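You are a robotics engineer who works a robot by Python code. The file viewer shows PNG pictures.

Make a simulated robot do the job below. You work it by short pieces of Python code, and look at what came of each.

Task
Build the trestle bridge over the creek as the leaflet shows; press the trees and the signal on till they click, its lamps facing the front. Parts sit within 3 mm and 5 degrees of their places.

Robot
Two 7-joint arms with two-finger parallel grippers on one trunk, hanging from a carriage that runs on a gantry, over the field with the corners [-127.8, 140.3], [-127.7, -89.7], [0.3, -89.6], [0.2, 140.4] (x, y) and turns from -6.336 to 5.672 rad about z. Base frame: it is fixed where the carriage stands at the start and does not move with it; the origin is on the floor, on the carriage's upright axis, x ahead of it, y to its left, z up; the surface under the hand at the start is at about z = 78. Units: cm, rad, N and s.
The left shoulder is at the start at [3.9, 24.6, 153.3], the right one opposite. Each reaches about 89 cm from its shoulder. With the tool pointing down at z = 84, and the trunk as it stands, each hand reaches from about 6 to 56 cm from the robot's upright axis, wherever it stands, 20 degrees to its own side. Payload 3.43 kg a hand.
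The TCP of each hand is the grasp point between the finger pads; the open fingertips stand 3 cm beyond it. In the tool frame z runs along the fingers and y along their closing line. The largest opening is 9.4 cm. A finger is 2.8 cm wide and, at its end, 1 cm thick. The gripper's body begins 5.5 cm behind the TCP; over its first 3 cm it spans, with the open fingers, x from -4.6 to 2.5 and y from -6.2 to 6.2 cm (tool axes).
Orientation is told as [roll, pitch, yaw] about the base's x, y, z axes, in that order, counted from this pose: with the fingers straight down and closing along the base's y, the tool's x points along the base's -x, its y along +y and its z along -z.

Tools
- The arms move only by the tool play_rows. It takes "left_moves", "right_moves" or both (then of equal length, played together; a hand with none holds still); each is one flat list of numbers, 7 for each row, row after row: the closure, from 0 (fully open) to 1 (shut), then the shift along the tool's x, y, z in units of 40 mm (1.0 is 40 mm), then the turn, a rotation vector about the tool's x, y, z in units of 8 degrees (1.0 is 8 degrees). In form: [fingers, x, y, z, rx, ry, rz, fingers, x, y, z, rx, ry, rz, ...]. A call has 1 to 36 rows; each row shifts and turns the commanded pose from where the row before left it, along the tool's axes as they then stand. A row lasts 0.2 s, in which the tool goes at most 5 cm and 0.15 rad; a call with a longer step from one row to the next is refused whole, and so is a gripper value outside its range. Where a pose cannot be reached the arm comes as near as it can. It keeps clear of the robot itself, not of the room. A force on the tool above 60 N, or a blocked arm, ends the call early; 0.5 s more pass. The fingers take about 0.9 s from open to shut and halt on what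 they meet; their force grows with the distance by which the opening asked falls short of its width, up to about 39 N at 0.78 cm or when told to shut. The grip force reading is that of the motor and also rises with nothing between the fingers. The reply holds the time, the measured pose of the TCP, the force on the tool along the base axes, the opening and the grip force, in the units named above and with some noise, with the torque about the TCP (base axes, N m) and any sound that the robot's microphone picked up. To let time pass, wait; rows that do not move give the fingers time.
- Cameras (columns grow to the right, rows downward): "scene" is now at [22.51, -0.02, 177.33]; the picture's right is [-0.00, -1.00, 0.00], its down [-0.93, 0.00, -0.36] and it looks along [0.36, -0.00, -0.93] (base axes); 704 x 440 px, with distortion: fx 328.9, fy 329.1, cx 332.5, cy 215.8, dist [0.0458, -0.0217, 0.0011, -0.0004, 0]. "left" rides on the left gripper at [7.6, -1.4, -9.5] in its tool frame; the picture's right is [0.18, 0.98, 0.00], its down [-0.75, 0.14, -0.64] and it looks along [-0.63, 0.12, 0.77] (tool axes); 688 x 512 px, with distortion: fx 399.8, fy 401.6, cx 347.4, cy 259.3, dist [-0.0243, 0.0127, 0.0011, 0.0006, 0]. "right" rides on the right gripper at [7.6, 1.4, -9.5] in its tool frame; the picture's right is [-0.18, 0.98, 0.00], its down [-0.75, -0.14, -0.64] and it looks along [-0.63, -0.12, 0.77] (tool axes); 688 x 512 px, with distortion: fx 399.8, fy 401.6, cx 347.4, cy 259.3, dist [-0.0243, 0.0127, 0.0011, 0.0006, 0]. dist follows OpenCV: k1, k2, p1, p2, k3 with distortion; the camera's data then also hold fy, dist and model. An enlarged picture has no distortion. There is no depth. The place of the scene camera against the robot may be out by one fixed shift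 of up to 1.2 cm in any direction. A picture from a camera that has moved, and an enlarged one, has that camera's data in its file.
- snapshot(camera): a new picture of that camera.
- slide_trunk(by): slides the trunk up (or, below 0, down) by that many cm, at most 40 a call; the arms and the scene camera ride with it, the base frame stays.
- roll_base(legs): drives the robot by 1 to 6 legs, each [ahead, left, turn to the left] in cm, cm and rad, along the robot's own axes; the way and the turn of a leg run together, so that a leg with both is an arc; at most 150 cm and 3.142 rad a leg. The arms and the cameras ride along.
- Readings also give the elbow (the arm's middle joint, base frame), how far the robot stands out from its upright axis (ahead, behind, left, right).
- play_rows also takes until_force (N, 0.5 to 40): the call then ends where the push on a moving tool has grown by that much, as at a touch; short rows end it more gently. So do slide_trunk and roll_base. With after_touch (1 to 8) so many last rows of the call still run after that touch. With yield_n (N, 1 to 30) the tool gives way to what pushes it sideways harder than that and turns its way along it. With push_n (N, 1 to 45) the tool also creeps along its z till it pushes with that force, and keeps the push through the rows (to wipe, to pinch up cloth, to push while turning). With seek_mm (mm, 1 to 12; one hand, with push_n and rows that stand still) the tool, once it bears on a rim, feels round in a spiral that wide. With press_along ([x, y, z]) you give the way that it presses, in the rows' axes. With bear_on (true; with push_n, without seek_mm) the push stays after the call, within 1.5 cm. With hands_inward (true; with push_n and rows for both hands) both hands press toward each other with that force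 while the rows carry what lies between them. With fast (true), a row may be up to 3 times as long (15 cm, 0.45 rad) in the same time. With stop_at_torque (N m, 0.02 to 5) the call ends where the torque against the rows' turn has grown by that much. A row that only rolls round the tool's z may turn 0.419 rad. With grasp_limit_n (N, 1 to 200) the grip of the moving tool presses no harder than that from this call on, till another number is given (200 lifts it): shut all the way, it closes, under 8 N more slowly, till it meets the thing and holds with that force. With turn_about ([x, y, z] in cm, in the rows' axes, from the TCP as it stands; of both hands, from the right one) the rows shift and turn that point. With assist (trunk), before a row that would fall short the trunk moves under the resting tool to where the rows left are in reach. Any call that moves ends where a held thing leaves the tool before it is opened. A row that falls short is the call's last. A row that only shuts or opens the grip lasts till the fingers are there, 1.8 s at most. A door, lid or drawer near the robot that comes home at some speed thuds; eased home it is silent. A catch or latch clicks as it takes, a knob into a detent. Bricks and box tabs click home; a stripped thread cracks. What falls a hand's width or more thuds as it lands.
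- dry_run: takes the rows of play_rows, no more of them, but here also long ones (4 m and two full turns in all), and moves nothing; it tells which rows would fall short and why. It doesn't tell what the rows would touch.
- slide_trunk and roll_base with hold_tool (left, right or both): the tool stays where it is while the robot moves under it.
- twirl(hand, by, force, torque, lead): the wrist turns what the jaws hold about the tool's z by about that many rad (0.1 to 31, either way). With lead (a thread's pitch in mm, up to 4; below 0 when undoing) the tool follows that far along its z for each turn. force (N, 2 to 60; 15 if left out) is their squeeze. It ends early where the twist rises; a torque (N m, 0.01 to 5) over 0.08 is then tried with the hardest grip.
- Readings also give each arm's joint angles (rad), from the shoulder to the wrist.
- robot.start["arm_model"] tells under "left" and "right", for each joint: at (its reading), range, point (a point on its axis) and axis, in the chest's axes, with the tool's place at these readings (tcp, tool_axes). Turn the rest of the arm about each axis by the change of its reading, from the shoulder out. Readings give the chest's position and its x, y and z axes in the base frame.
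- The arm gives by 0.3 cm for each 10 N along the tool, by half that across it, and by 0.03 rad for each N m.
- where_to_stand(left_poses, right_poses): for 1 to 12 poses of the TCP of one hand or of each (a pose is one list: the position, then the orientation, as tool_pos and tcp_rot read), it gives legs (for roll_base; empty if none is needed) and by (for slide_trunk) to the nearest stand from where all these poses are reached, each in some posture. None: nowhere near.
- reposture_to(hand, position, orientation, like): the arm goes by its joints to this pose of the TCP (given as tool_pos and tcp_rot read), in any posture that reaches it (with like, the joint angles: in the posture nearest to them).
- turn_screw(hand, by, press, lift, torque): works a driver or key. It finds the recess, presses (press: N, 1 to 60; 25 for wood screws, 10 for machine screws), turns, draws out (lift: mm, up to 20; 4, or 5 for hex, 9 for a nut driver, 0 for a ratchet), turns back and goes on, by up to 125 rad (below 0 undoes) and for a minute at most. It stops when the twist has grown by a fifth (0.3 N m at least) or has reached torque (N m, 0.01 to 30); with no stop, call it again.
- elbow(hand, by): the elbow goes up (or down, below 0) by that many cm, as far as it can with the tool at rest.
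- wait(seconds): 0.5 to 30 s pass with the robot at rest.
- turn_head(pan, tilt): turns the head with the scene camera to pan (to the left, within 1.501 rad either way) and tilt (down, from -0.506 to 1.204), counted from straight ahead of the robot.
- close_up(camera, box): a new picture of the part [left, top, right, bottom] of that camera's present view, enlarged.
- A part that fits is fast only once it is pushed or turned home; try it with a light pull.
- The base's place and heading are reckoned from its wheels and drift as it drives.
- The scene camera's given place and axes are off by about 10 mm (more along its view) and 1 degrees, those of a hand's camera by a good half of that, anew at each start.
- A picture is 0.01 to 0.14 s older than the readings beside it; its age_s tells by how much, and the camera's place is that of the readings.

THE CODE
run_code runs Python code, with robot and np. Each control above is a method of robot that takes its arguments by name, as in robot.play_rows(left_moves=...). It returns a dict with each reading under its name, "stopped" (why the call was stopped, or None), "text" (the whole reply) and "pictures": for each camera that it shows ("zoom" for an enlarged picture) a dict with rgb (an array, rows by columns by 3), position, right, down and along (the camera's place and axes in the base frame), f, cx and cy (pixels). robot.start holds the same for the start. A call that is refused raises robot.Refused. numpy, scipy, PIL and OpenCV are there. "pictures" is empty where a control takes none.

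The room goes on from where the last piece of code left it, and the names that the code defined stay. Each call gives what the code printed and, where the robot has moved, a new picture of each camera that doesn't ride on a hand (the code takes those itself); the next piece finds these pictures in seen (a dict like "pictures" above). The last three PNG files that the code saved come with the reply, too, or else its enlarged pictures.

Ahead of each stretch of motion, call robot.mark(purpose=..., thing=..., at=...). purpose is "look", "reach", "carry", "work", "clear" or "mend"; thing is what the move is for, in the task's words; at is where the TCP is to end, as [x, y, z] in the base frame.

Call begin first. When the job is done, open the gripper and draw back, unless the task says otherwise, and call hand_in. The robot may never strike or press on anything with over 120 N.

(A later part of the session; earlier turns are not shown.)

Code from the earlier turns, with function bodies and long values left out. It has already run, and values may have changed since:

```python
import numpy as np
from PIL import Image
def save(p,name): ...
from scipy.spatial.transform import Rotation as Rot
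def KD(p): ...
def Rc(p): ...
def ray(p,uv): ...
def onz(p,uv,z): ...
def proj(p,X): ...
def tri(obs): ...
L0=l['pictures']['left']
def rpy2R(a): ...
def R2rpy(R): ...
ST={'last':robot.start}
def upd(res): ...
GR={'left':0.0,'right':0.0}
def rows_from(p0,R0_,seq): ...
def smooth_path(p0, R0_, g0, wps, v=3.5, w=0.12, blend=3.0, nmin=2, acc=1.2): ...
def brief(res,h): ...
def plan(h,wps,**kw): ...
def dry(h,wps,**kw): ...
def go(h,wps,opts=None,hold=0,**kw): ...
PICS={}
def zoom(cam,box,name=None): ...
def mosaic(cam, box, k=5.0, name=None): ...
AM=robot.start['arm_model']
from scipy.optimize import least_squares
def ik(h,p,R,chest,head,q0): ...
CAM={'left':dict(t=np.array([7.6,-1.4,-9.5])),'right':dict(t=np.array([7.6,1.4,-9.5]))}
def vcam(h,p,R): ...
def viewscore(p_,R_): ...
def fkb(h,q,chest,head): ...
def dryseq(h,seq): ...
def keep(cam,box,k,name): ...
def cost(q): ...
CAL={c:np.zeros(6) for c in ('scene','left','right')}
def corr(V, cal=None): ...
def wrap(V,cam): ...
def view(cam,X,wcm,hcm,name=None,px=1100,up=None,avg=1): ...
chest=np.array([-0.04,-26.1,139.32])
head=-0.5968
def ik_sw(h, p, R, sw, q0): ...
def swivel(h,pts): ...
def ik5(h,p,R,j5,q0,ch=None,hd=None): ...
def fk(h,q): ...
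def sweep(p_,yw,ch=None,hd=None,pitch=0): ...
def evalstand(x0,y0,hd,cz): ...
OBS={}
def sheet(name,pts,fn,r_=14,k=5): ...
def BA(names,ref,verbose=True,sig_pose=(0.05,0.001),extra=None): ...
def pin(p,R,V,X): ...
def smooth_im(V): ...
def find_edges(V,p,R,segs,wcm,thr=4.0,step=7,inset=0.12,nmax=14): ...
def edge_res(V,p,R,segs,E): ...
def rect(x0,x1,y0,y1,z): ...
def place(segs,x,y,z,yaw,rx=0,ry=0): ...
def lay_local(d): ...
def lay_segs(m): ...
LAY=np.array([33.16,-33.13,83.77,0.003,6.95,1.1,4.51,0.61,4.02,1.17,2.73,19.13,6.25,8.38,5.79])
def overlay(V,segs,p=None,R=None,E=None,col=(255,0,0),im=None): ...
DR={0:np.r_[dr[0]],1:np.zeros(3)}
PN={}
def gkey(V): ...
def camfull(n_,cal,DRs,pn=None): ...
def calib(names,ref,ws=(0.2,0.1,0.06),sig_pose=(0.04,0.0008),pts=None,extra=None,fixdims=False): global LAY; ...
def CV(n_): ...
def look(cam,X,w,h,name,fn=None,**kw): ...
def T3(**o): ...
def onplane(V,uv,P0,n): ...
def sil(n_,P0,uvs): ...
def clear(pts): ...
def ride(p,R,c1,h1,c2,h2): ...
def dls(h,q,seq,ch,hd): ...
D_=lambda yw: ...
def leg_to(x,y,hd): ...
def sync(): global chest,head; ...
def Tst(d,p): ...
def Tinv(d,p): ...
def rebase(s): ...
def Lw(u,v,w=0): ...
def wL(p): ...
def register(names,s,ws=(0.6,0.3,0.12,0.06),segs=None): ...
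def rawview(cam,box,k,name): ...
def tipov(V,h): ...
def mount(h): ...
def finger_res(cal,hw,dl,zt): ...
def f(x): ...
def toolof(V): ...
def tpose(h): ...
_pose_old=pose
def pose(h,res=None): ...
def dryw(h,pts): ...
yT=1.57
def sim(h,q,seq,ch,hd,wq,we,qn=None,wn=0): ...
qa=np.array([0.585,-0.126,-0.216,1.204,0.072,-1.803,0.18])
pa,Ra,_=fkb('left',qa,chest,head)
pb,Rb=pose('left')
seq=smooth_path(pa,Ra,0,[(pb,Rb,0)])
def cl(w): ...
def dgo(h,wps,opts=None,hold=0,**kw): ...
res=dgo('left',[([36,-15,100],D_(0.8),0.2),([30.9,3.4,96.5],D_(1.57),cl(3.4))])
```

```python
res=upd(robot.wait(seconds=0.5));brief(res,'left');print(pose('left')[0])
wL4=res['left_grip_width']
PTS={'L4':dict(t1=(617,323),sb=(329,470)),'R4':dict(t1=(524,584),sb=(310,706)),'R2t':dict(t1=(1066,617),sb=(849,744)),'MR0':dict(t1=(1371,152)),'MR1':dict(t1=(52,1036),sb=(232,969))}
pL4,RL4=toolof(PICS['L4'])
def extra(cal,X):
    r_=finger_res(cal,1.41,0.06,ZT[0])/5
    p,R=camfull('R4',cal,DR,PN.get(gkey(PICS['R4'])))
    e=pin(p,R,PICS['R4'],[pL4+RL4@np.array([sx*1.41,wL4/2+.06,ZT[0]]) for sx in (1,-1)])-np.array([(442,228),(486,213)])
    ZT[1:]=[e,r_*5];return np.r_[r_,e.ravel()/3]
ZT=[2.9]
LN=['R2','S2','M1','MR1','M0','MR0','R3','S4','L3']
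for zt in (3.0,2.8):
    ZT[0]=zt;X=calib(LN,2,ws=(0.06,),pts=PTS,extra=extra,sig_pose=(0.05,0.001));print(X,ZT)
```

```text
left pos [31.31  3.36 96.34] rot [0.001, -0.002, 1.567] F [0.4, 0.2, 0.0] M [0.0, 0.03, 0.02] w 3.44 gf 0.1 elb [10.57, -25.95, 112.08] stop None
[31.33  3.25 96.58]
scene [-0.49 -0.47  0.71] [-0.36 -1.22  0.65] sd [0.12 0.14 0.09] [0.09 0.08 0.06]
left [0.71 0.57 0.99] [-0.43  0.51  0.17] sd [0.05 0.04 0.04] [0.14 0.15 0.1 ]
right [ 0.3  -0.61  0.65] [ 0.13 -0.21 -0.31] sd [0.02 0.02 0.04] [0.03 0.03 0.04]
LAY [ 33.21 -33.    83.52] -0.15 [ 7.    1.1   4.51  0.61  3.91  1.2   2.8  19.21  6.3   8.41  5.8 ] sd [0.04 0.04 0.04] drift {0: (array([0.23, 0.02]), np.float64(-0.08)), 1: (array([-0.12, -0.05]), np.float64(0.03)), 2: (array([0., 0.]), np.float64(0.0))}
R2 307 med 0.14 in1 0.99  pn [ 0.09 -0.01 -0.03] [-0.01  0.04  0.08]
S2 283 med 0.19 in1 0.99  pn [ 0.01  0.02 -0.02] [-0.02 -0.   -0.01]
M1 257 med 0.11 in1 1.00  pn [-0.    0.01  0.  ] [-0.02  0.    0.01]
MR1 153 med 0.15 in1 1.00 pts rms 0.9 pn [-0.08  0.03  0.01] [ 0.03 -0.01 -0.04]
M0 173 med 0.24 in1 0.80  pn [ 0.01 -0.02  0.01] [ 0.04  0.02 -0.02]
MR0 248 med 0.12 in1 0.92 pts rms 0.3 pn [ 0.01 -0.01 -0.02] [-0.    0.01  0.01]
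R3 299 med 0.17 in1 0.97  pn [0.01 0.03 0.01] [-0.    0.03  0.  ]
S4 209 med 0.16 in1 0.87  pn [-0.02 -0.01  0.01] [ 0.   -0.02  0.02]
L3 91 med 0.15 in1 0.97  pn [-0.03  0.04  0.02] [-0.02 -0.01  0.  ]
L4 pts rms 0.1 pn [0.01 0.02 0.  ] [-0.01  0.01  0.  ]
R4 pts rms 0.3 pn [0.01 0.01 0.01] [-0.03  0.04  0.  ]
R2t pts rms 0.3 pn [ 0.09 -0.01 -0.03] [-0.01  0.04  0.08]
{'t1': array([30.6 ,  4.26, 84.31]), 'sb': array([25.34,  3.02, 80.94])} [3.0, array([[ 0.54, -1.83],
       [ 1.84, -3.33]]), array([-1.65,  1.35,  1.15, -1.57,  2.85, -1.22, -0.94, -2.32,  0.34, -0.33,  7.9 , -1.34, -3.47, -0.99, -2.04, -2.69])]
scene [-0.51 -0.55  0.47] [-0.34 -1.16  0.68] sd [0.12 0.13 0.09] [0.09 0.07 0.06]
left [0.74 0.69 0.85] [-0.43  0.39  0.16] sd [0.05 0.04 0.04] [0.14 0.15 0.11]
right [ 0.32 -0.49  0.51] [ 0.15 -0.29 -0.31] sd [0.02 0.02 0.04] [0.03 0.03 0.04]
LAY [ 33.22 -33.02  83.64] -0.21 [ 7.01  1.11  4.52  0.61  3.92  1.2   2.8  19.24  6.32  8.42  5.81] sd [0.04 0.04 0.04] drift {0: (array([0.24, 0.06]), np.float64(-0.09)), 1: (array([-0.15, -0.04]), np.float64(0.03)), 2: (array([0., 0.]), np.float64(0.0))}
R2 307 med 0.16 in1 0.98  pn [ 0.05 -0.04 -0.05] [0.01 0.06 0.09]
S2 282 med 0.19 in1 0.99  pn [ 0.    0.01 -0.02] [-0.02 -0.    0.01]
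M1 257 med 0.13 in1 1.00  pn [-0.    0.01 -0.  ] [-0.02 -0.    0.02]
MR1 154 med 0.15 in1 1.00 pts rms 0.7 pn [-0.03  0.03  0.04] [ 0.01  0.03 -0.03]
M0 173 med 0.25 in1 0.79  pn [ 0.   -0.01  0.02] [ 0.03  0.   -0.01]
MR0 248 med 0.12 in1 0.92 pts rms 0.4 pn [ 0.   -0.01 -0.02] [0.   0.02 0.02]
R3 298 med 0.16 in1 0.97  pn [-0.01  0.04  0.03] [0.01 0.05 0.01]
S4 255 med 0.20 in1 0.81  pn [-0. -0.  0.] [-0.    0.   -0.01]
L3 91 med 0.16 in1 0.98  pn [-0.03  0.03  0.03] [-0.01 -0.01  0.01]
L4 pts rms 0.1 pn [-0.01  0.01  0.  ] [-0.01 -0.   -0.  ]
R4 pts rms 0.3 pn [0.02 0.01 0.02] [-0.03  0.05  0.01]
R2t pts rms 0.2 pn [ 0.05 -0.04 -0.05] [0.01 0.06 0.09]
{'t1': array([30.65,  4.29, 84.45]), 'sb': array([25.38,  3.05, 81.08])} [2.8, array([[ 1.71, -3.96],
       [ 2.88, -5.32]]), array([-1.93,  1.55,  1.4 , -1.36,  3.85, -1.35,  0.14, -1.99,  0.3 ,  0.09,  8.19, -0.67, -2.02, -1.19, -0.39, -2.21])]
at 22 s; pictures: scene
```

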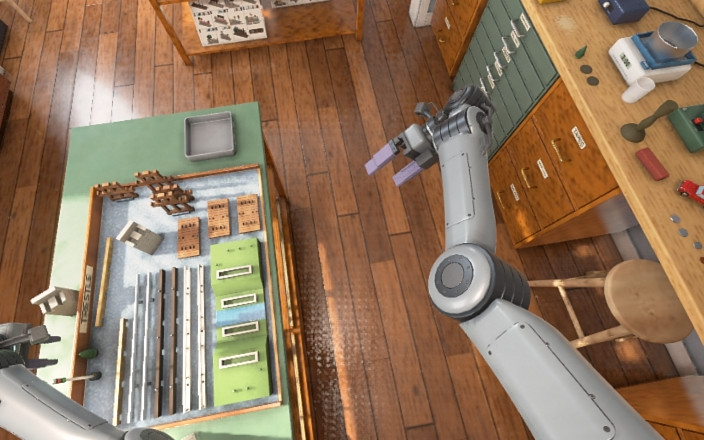

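```python
ZT[0]=3.0
for n_,o in OBS.items():PTS.setdefault(n_,{}).update({k:v for k,v in o.items() if k[0]=='p' and n_ in('R2','S2')})
PTS['L3']=dict(pT2=(544,569),pBb=(667,432),pBf=(787,420),pS=(920,405))
PTS['R3']=dict(pAb=(429,243),pAf=(352,273),pT1=(361,340),pT2=(1499,449),pBb=(1598,522),pBf=(1549,574),pS=(1499,646))
PTS['S4']=dict(pT2=(514,281),pBb=(606,169),pBf=(695,160),pS=(793,146),pT1=(802,1108),pAf=(701,1218),pAb=(606,1216))
import io,contextlib
with contextlib.redirect_stdout(io.StringIO()) as so:X=calib(LN,2,ws=(0.06,0.05),pts=PTS,extra=extra,sig_pose=(0.05,0.001))
print('\n'.join(so.getvalue().split('\n')[:4]))
for k,v in X.items():print(k,v,wL(v))
V=CV('L4');print('wall foot',onz(V,[(300,349),(500,340),(800,329)],79.1))
y_w=onz(V,[(500,340)],79.1)[1];print('wall top',onplane(V,[(500,252),(800,236)],[0,y_w,0],np.array([0,1.,0])))
c=CAL['left'];Rt=CAM['left']['R']@Rot.from_rotvec(c[3:]).as_matrix();Vt=dict(L0);Vt.update(position=CAM['left']['t']+CAM['left']['R']@c[:3],right=Rt[:,0],down=Rt[:,1],along=Rt[:,2])
print('housing edge',onplane(Vt,[(625,362),(340,327),(10,287)],[2.5,0,0],np.array([1.,0,0])))
look('right',[31.3,3.3,104],22,22,'Rg','a.png',px=900)
look('scene',[15,2,82],14,14,'S4t','b.png',px=800)
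```

```text
scene [-0.41 -0.44  0.72] [-0.34 -1.22  0.69] sd [0.11 0.13 0.09] [0.08 0.07 0.06]
left [0.73 0.56 0.99] [-0.47  0.44  0.19] sd [0.05 0.04 0.04] [0.14 0.15 0.1 ]
right [ 0.31 -0.61  0.64] [ 0.15 -0.26 -0.3 ] sd [0.02 0.02 0.04] [0.03 0.03 0.03]
LAY [ 33.22 -32.98  83.52] -0.22 [ 7.    1.1   4.5   0.61  3.91  1.2   2.8  19.21  6.3   8.41  5.8 ] sd [0.04 0.04 0.04] drift {0: (array([0.26, 0.06]), np.float64(-0.1)), 1: (array([-0.11, -0.01]), np.float64(-0.0)), 2: (array([0., 0.]), np.float64(0.0))}
t1 [30.65  4.28 84.32] [-2.72 37.24  0.8 ]
sb [25.38  3.04 80.94] [-7.98 35.99 -2.58]
pAb [ 16.41 -31.42  84.61] [-16.82   1.49   1.09]
pAf [ 16.41 -34.46  84.61] [-16.8   -1.55   1.09]
pT1 [ 19.82 -37.67  84.42] [-13.39  -4.74   0.89]
pT2 [ 46.63 -28.38  84.41] [13.39  4.65  0.88]
pBb [ 50.01 -31.57  84.62] [16.79  1.47  1.09]
pBf [ 50.02 -34.57  84.62] [16.8  -1.52  1.1 ]
pS [ 50.2  -37.77  84.43] [16.99 -4.73  0.9 ]
wall foot [[24.26  5.95 79.1 ]
 [28.14  5.93 79.1 ]
 [33.71  5.87 79.1 ]]
wall top [[28.73  5.93 83.35]
 [33.49  5.93 83.32]]
housing edge [[ 2.5   4.58 -5.59]
 [ 2.5   0.21 -5.56]
 [ 2.5  -3.98 -5.55]]
at 22 s; pictures: a.png, b.png
```

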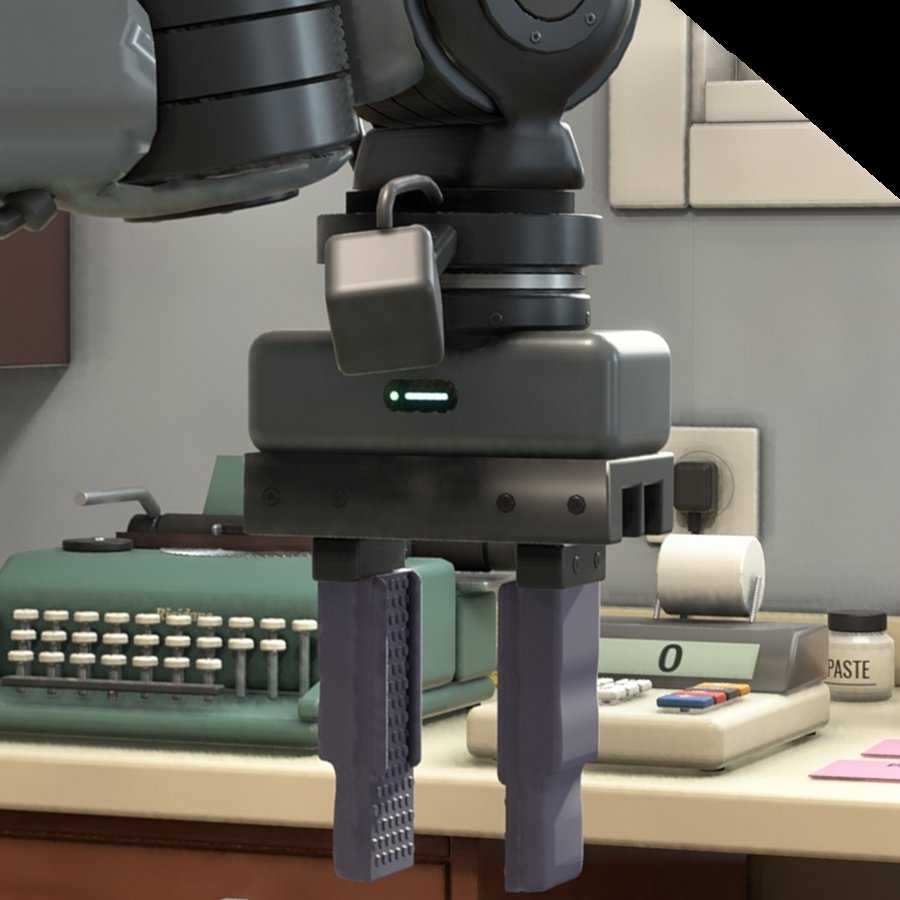

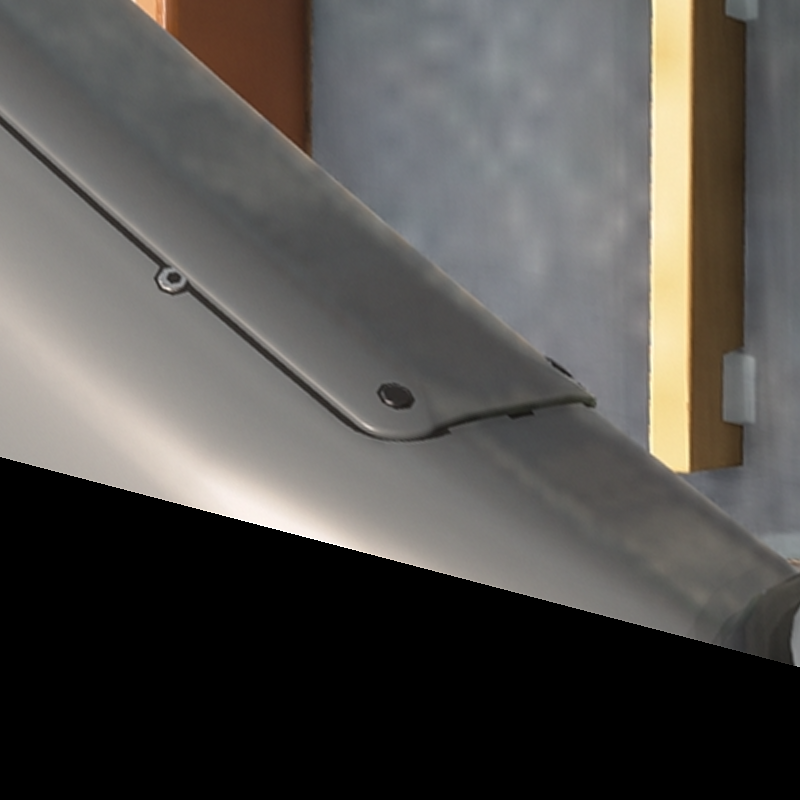

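```python
def Ry(a):return Rot.from_euler('y',a).as_matrix()
def Rx(a):return Rot.from_euler('x',a).as_matrix()
def Rz_(a):return Rot.from_euler('z',a).as_matrix()
FL=79.1
Rg=Ry(np.radians(5))@D_(1.57);gp=np.array([30.65,3.88,80.27]);pg=gp-Rg@[0,0,2.42];print(pg)
robot.mark(purpose='reach',thing='first tree',at=pg.tolist())
res=dgo('left',[(pg+[0.25,0,7],Rg,cl(3.4)),(pg,Rg,cl(3.4))],v=2.2,acc=0.6);print(pose('left')[0],R2rpy(pose('left')[1]))
look('left',[30.6,4.2,82],9,9,'L5','a.png',px=800,up=[0,1,0])
look('right',[29,3,86],18,18,'R5','b.png',px=800)
```

```text
[30.86  3.88 82.68]
left pos [30.84  3.77 82.71] rot [0.089, -0.003, 1.578] F [0.0, 0.1, -0.2] M [0.0, 0.01, 0.0] w 3.44 gf 0.2 elb [10.7, -23.02, 112.58] stop None
   left joints allow a turn about the tool's z of: [5.934, -4.538]
[30.84  3.72 82.85] [ 0.09 -0.    1.58]
at 24 s; pictures: scene, a.png, b.png
```

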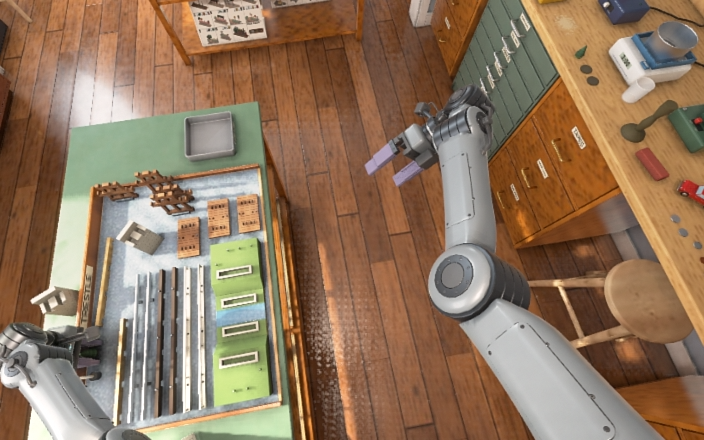

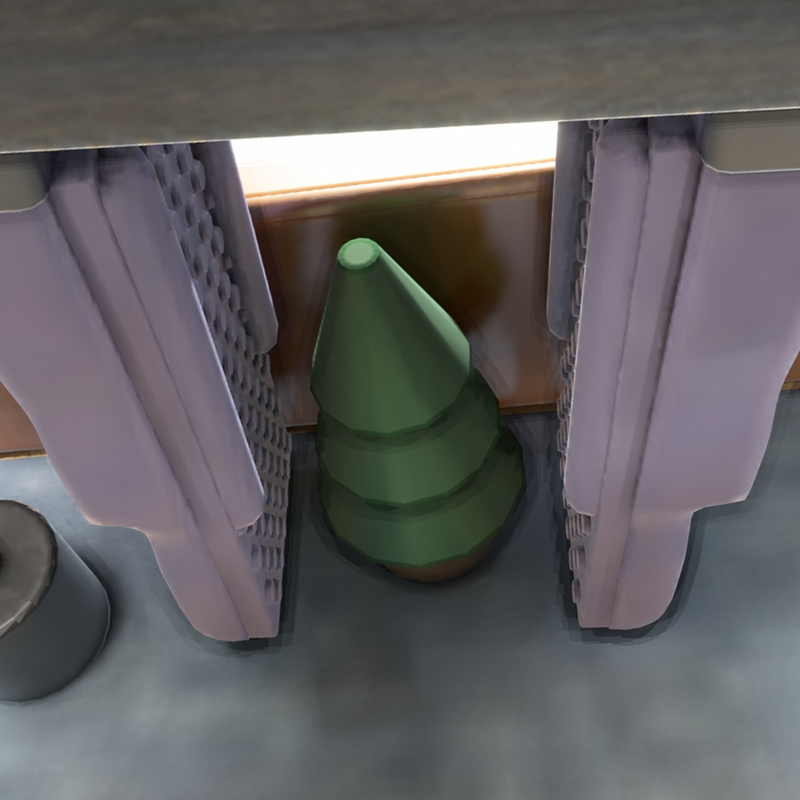

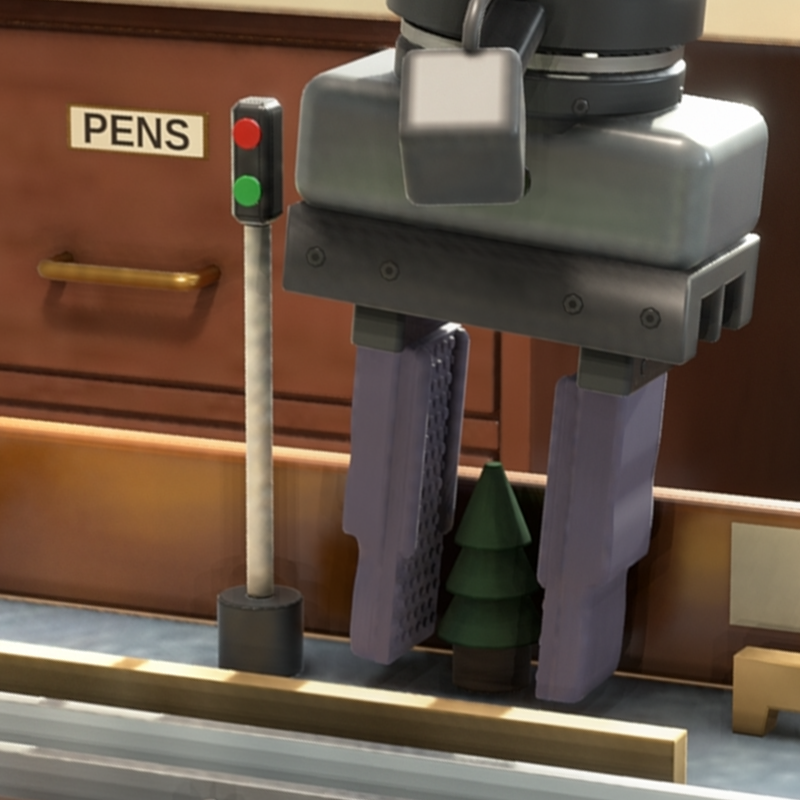

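```python
def grip(h,w=None,lim=None,extra_rows=0,pre=None):
    c=1.0 if w is None else cl(w);o={} if lim is None else {'grasp_limit_n':lim}
    rows=[]
    if pre is not None:
        p,R=pose(h);rows=rows_from(p,R,[(p+np.array(pre),R,GR[h])])
    res=upd(robot.play_rows(**{h+'_moves':rows+[c,0,0,0,0,0,0]*(1+extra_rows)},**o));GR[h]=c;brief(res,h);return res
res=grip('left',lim=30,pre=[0,0.05,-0.18],extra_rows=1);print(pose('left')[0])
look('left',[30.6,4.2,82],9,9,'L6','a.png',px=800,up=[0,1,0])
look('right',[30.6,4.2,82],9,9,'R6','b.png',px=600)
```

```text
left pos [30.88  3.96 82.3 ] rot [0.089, -0.003, 1.577] F [0.3, -1.3, -0.3] M [0.02, 0.02, -0.02] w 2.31 gf 26.7 elb [10.58, -22.83, 112.54] stop None
   left joints allow a turn about the tool's z of: [5.934, -4.538]
[30.74  3.8  82.35]
at 26 s; pictures: scene, a.png, b.png
```

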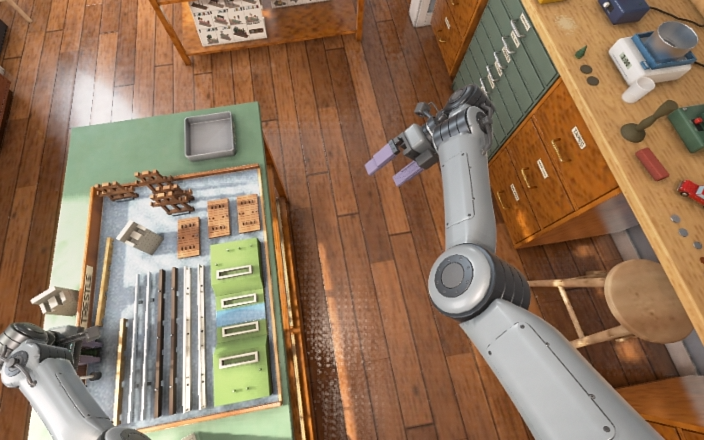

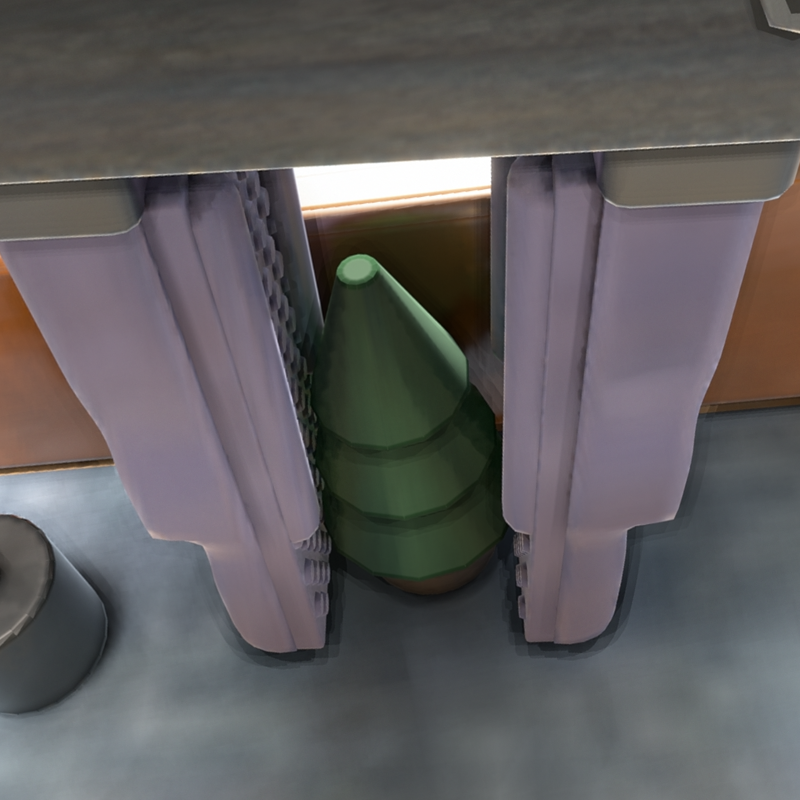

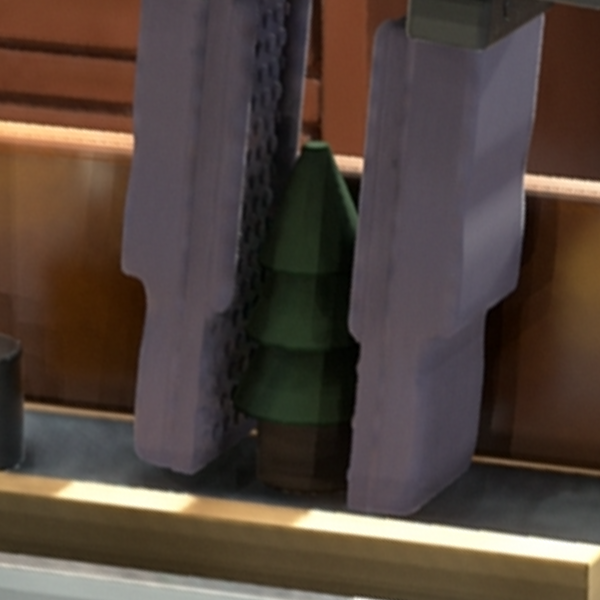

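```python
p0,R0h=pose('left');tb=np.array([30.65,4.28,FL]);off=R0h.T@(tb-p0);print(off)
PEG={'T1':(-13.4,-4.7),'T2':(13.4,4.7),'S':(17.0,-4.7)}
Rp=Rz_(0.44-1.577)@R0h;tgt=Lw(*PEG['T2'],0);ph=tgt+[0,0,1.6]-Rp@off;print(ph)
robot.mark(purpose='carry',thing='first tree',at=(tgt-Rp@off).tolist())
res=dgo('left',[(p0+[0.3,-0.2,7.5],R0h,1),(ph+[0,0,2.5],Rp,1),(ph,Rp,1)],hold=2,blend=2.5);print(pose('left')[0],R2rpy(pose('left')[1]),R2rpy(Rp))
look('left',tgt+[0,0,2],10,10,'L7','a.png',px=900,up=[1,0,0])
look('right',tgt+[0,0,3],10,10,'R7','b.png',px=700)
look('scene',tgt+[0,0,3],10,10,'S7','c.png',px=600)
```

```text
[-0.47 -0.21  3.25]
[ 46.24 -28.61  88.38]
left pos [ 46.12 -28.56  88.52] rot [0.086, -0.005, 0.433] F [0.4, 0.2, -0.9] M [0.03, -0.04, 0.0] w 2.31 gf 26.3 elb [10.83, -27.68, 111.83] stop None
   left joints allow a turn about the tool's z of: [5.411, -4.014]
[ 46.13 -28.57  88.58] [ 0.08 -0.    0.43] [ 0.09 -0.    0.44]
at 29 s; pictures: scene, a.png, b.png, c.png
```

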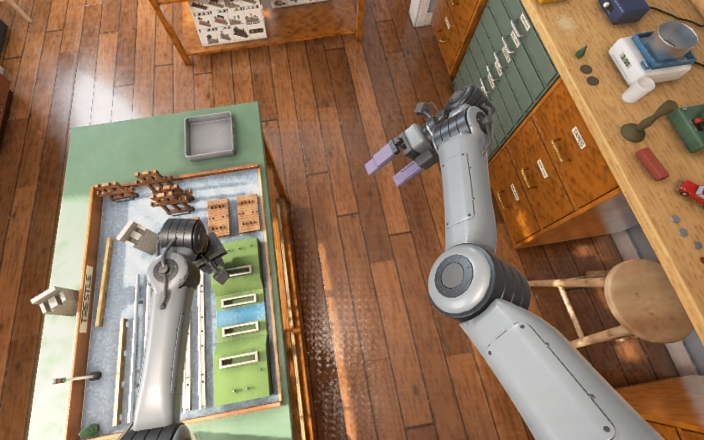

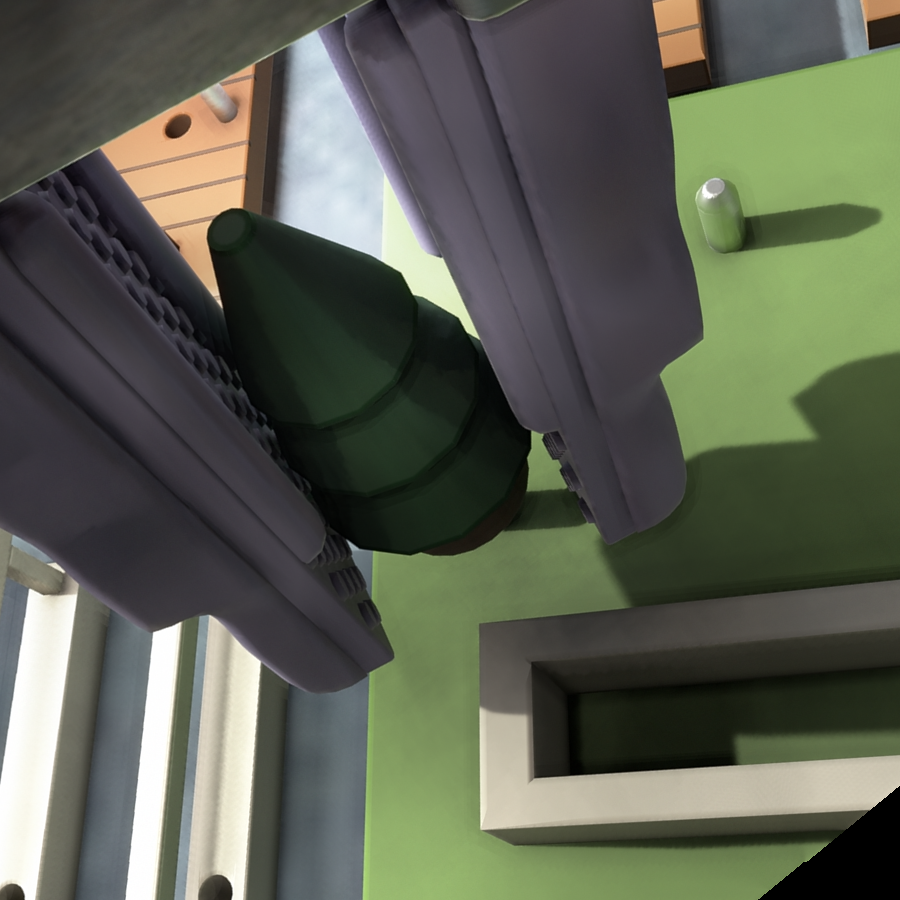

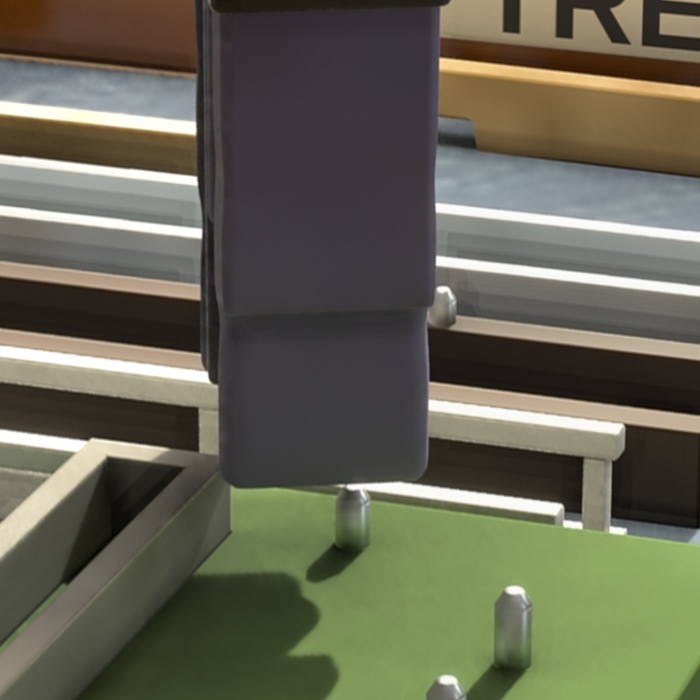

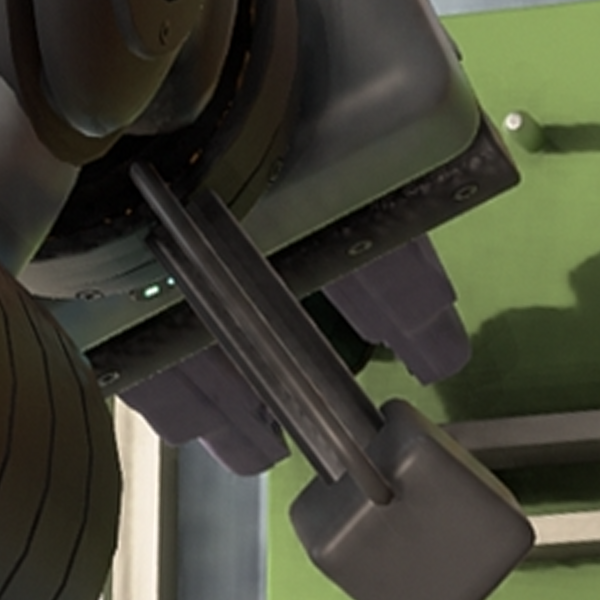

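```python
def circ(c,r,n=12,a0=0,a1=2*np.pi):
    a=np.linspace(a0,a1,n+1);P=np.c_[r*np.cos(a),r*np.sin(a),0*a]+c;return [(P[i],P[i+1]) for i in range(n)]
def locate(n_,segs,ws=(0.2,0.1,0.05),sp=0.15,sr=0.003,pts=None,quiet=False):
    V=PICS[n_];k=gkey(V);x=PN.get(k,np.zeros(6)).copy()
    for w in ws:
        E=find_edges(V,*camfull(n_,CAL,DR,x),segs,w)
        def f(x):
            cp=camfull(n_,CAL,DR,x);e=edge_res(V,*cp,segs,E)/max(0.8,w*15);r_=[np.sign(e)*np.sqrt(np.log1p(e*e))*0.7,x/([sp]*3+[sr]*3)]
            if pts:r_.append((pin(*cp,V,[a for a,b in pts])-np.array([b for a,b in pts])).ravel()/1.5)
            return np.concatenate(r_)
        x=least_squares(f,x).x
    PN[k]=x;e=edge_res(V,*camfull(n_,CAL,DR,x),segs,E)
    if not quiet:print('locate',n_,'shift',V['rawR']@x[:3],'rot',np.degrees(V['rawR']@x[3:]),len(e),'in1 %.2f'%((abs(e)<1).mean() if len(e) else 0))
    return x
def truetool(n_):
    V=PICS[n_];h=V['cam'];p,R=camfull(n_,CAL,DR,PN.get(gkey(V)));c=CAL[h];Rt=R@V['Rv'].T@Rot.from_rotvec(c[3:]).as_matrix().T@CAM[h]['R'].T
    return p-Rt@(CAM[h]['t']+CAM[h]['R']@c[:3]),Rt
def ov(n_,*sets,fn=None):
    V=PICS[n_];p,R=camfull(n_,CAL,DR,PN.get(gkey(V)));im=None
    for sg,col in zip(sets,((255,0,0),(0,255,255),(255,255,0))):im=overlay(V,sg,p,R,col=col,im=im)
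    if fn:Image.fromarray(im).save(fn)
    return im
TREE=circ([0,0,5.2],.24)+circ([0,0,3.37],.87)+circ([0,0,2.25],1.05)+circ([0,0,1.15],1.26)+circ([0,0,0],.875)
def pegsegs():
    s=[]
    for u,v,h in ((-16.8,1.5,1.1),(-16.8,-1.5,1.1),(16.8,1.5,1.1),(16.8,-1.5,1.1),(-13.4,-4.7,.9),(13.4,4.7,.9),(17,-4.7,.9)):s+=circ(Lw(u,v,h),.13,6)+circ(Lw(u,v,0),.25,8)
    return s
def infr(segs,p,R):return np.asarray(segs,float)@R.T+p
def fing(p,R,w):return infr([s for sg in(-1,1) for s in rect(-1.41,1.41,sg*(w/2+.06),sg*(w/2+1.0),3)],p,R)
locate('L7',lay_segs(LAY),pts=[(Lw(16.8,1.5,1.1),(714,188))]);locate('R7',lay_segs(LAY))
pt,Rt=truetool('L7');print(pt,toolof(PICS['L7'])[0])
Rtree=Rt@R0h.T;ptree=pt+Rt@off
a=ov('L7',infr(TREE,ptree,Rtree),lay_segs(LAY),pegsegs(),fn='a.png');b=ov('R7',infr(TREE,ptree,Rtree),fing(pt,Rt,2.31),pegsegs(),fn='b.png')
ov('L6',infr(TREE,tb,np.eye(3)),fn='c.png');print(ptree-tgt)
```

```text
locate L7 shift [ 0.01 -0.12 -0.04] rot [ 0.01  0.12 -0.03] 60 in1 0.98
locate R7 shift [-0.12 -0.02  0.1 ] rot [-0.07 -0.08 -0.05] 65 in1 0.78
[ 46.13 -28.68  88.53] [ 46.13 -28.57  88.58]
[-0.11 -0.09  1.75]
at 29 s; pictures: a.png, b.png, c.png
```

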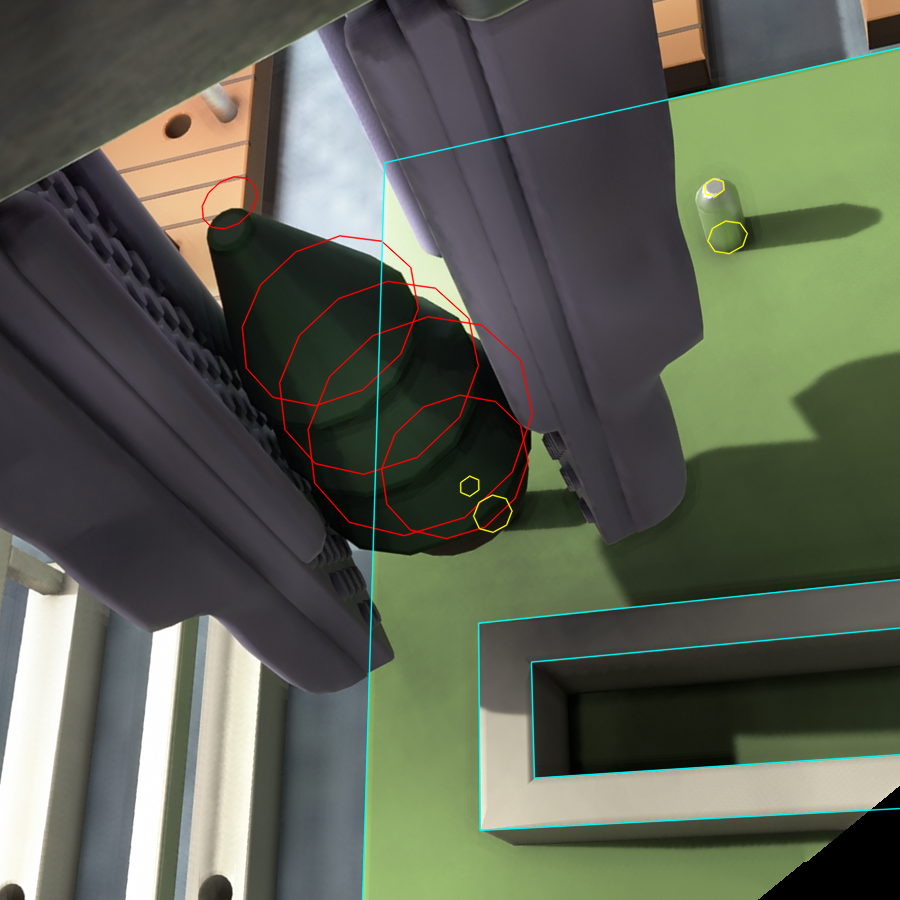

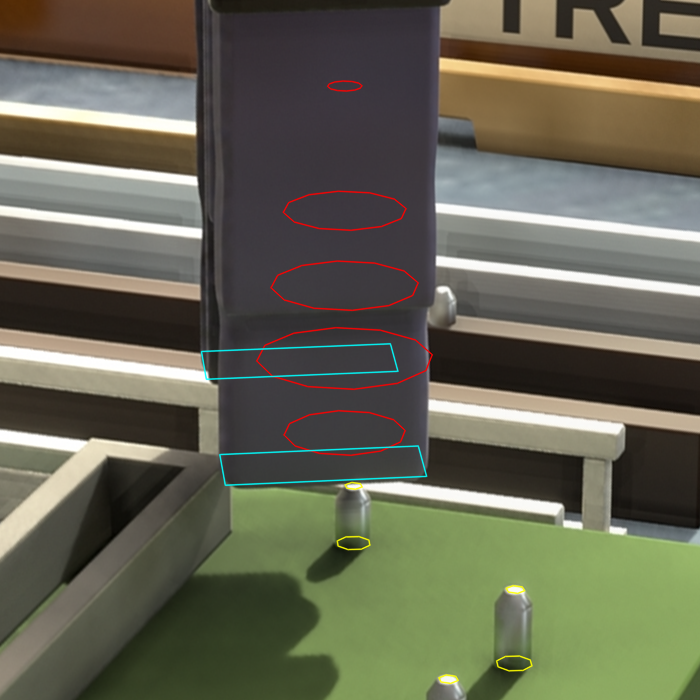

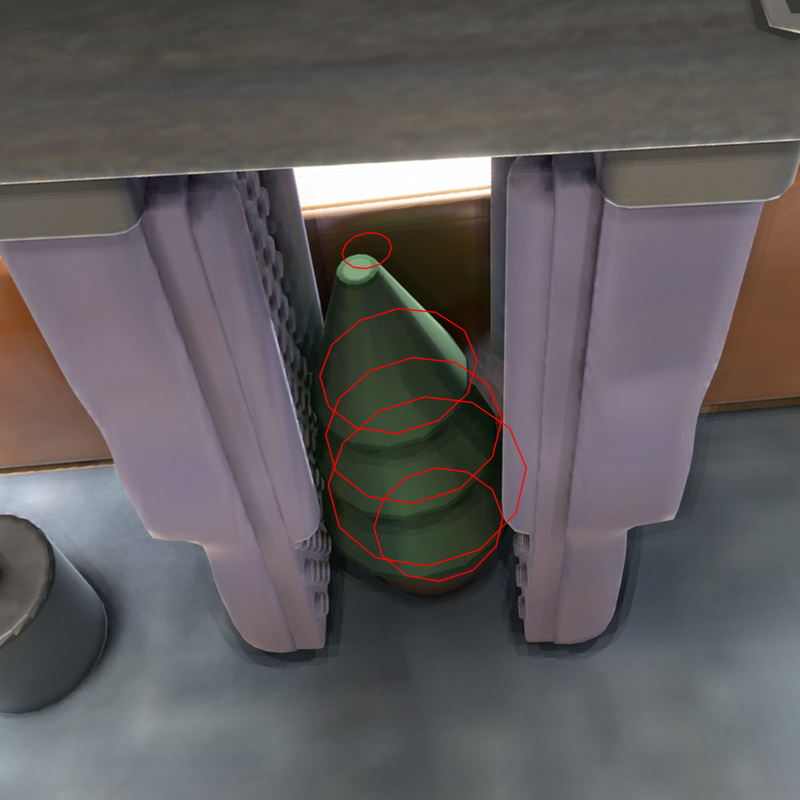

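```python
def fitobj(names,segfun,x0,sig,ws=(0.25,0.12,0.06),pts=None,thr=3.0,quiet=False,**kw):
    # segfun(x,name)->segments ; pts: {name:[(fun(x)->3D,uv)]}
    x=np.array(x0,float);x0=x.copy();cp={n_:camfull(n_,CAL,DR,PN.get(gkey(PICS[n_]))) for n_ in set(names)|set(pts or [])}
    for w in ws:
        EE={n_:find_edges(PICS[n_],*cp[n_],segfun(x,n_),w,thr=thr,**kw) for n_ in names}
        def f(x,det=False):
            r_={n_:edge_res(PICS[n_],*cp[n_],segfun(x,n_),EE[n_]) for n_ in names}
            if det:return r_
            e=np.concatenate(list(r_.values())+[[]])/max(0.9,w*15);out=[np.sign(e)*np.sqrt(np.log1p(e*e))*0.7,(x-x0)/sig]
            for n_ in (pts or []):out.append((pin(*cp[n_],PICS[n_],[a(x) for a,b in pts[n_]])-np.array([b for a,b in pts[n_]])).ravel()/1.5)
            return np.concatenate(out)
        s=least_squares(f,x);x=s.x
    r_=f(x,True);sd=np.sqrt(np.diag(np.linalg.pinv(s.jac.T@s.jac)))
    if not quiet:print('fit',{n_:(len(e),round(float((abs(e)<1.2).mean()),2)) for n_,e in r_.items() if len(e)},'sd',np.round(sd,3).tolist())
    return x
def treearcs(x,n_):
    p,_=camfull(n_,CAL,DR);a=np.arctan2(p[1]-x[1],p[0]-x[0])
    s=circ([0,0,5.18],.22,8)
    for zz,r_,h in ((3.37,.855,1.3),(2.25,1.04,1.1),(1.15,1.24,.9),(0,.86,.6)):s+=circ([0,0,zz],r_,6,a-h,a+h)
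    return place(s,x[0],x[1],x[2],0,x[3],x[4])
x0=np.r_[ptree+[-.15,0,-.12],0,0]
x=fitobj(['L7'],treearcs,x0,[.3,.3,.06,.02,.02],ws=(0.12,0.06),pts={'L7':[(lambda x:place([[0,0,5.2]],x[0],x[1],x[2],0,x[3],x[4])[0],(231,231))]},thr=1.5)
print(x[:3]-tgt,np.degrees(x[3:]));ov('L7',treearcs(x,'L7'),fn='a.png');None
```

```text
fit {'L7': (90, 0.54)} sd [0.012, 0.012, 0.026, 0.003, 0.003]
[-0.22 -0.01  1.49] [-0.9   0.73]
at 29 s; pictures: a.png
```

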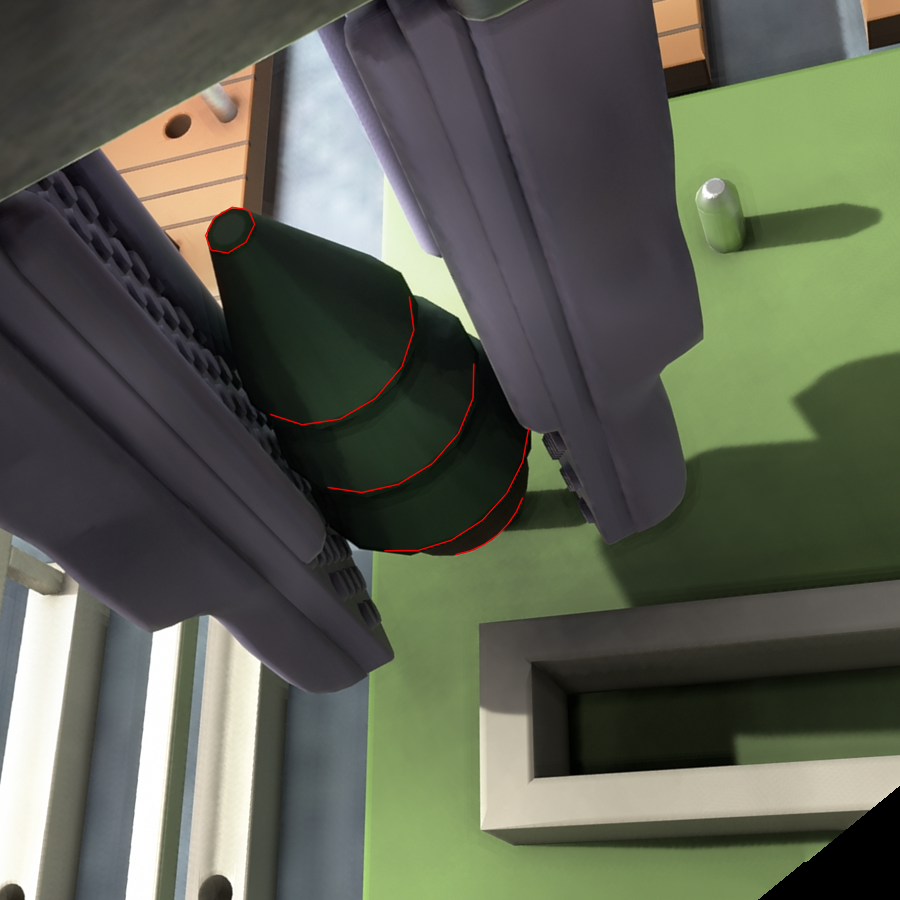

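```python
def rel(h,steps,opts=None,g=None,hold=0):
    # steps: list of (dpos, n[, rotvec in base, about TCP]) ; relative to the commanded pose
    p,R=pose(h);seq=[];q,Q=p.copy(),R.copy();g=GR[h] if g is None else g
    for st in steps:
        d,n=np.array(st[0],float),st[1];w=np.array(st[2],float) if len(st)>2 else np.zeros(3)
        for i in range(n):
            q=q+d/n;Q=Rot.from_rotvec(w/n).as_matrix()@Q;seq.append((q,Q,g))
    seq+=[seq[-1]]*hold
    res=upd(robot.play_rows(**{h+'_moves':rows_from(p,R,seq)},**(opts or {})));GR[h]=g;brief(res,h);print('   moved',pose(h)[0]-p);return res
robot.mark(purpose='work',thing='first tree',at=(pose('left')[0]+[.24,0,-1.6]).tolist())
res=rel('left',[([.24,0,-.3],2),([0,0,-1.5],10)],{'until_force':8})
look('right',tgt+[0,0,2],8,8,'R8','b.png',px=600);look('left',tgt+[0,0,2],10,10,'L8','a.png',px=800,up=[1,0,0]);None
```

```text
left pos [ 46.42 -28.46  86.91] rot [0.088, -0.004, 0.433] F [-3.6, -4.1, 5.8] M [-0.06, 0.1, 0.0] w 2.31 gf 27.0 elb [11.62, -27.51, 112.07] stop None
   left joints allow a turn about the tool's z of: [5.411, -3.665] | heard: snap
   moved [ 0.25 -0.06 -1.51]
at 32 s; pictures: scene, b.png, a.png
```

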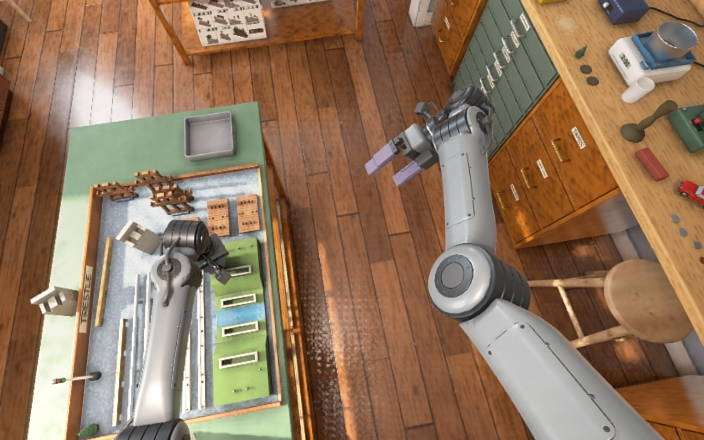

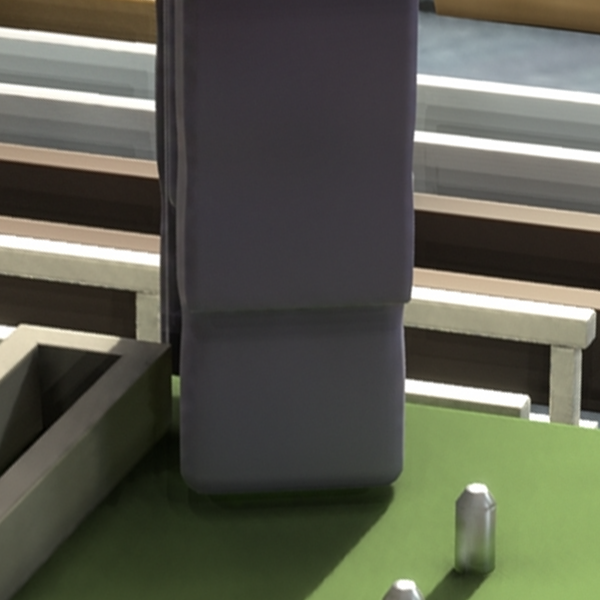

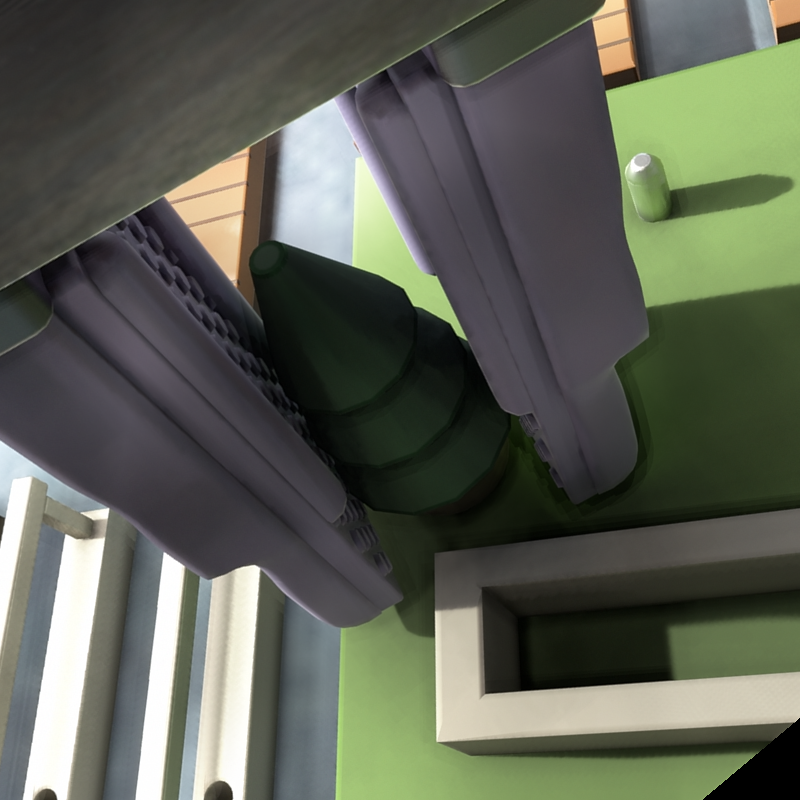

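```python
res=rel('left',[([-.05,-.06,.26],3)],hold=3)
```

```text
left pos [ 46.47 -28.64  87.17] rot [0.086, -0.005, 0.435] F [-0.6, 0.2, 0.3] M [0.04, 0.01, 0.02] w 2.31 gf 27.2 elb [11.68, -27.58, 112.02] stop None
   left joints allow a turn about the tool's z of: [5.411, -3.665] | heard: pop
   moved [0.   0.11 0.04]
at 33 s; pictures: scene
```

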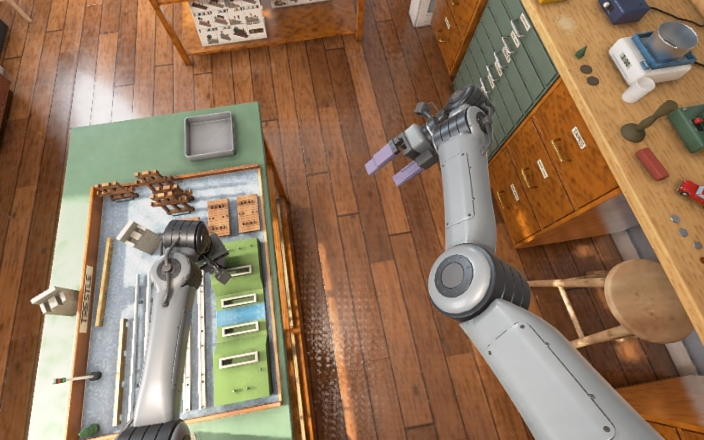

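```python
robot.mark(purpose='mend',thing='first tree',at=(pose('left')[0]+[0,0,-.2]).tolist())
res=rel('left',[([0,0,1.2],3)])
res=rel('left',[([0,0,-.9],3),([0,0,-.9],9)],{'until_force':14})
look('right',tgt+[0,0,2],8,8,'R8','b.png',px=600);look('left',tgt+[0,0,2],10,10,'L8','a.png',px=800,up=[1,0,0]);None
```

```text
left pos [ 46.39 -28.48  88.2 ] rot [0.085, -0.005, 0.435] F [-0.9, 0.2, 0.6] M [0.01, -0.01, -0.01] w 2.31 gf 27.2 elb [11.06, -27.6, 112.15] stop None
   left joints allow a turn about the tool's z of: [5.411, -4.014]
   moved [-0.   -0.1   1.17]
left pos [ 46.36 -28.44  86.73] rot [0.088, -0.005, 0.435] F [-4.7, -1.5, 11.7] M [0.07, 0.15, -0.02] w 2.31 gf 26.9 elb [11.49, -27.65, 112.36] stop None
   left joints allow a turn about the tool's z of: [5.411, -3.665] | heard: snap
   moved [ 0.06  0.04 -1.35]
at 37 s; pictures: scene, b.png, a.png
```

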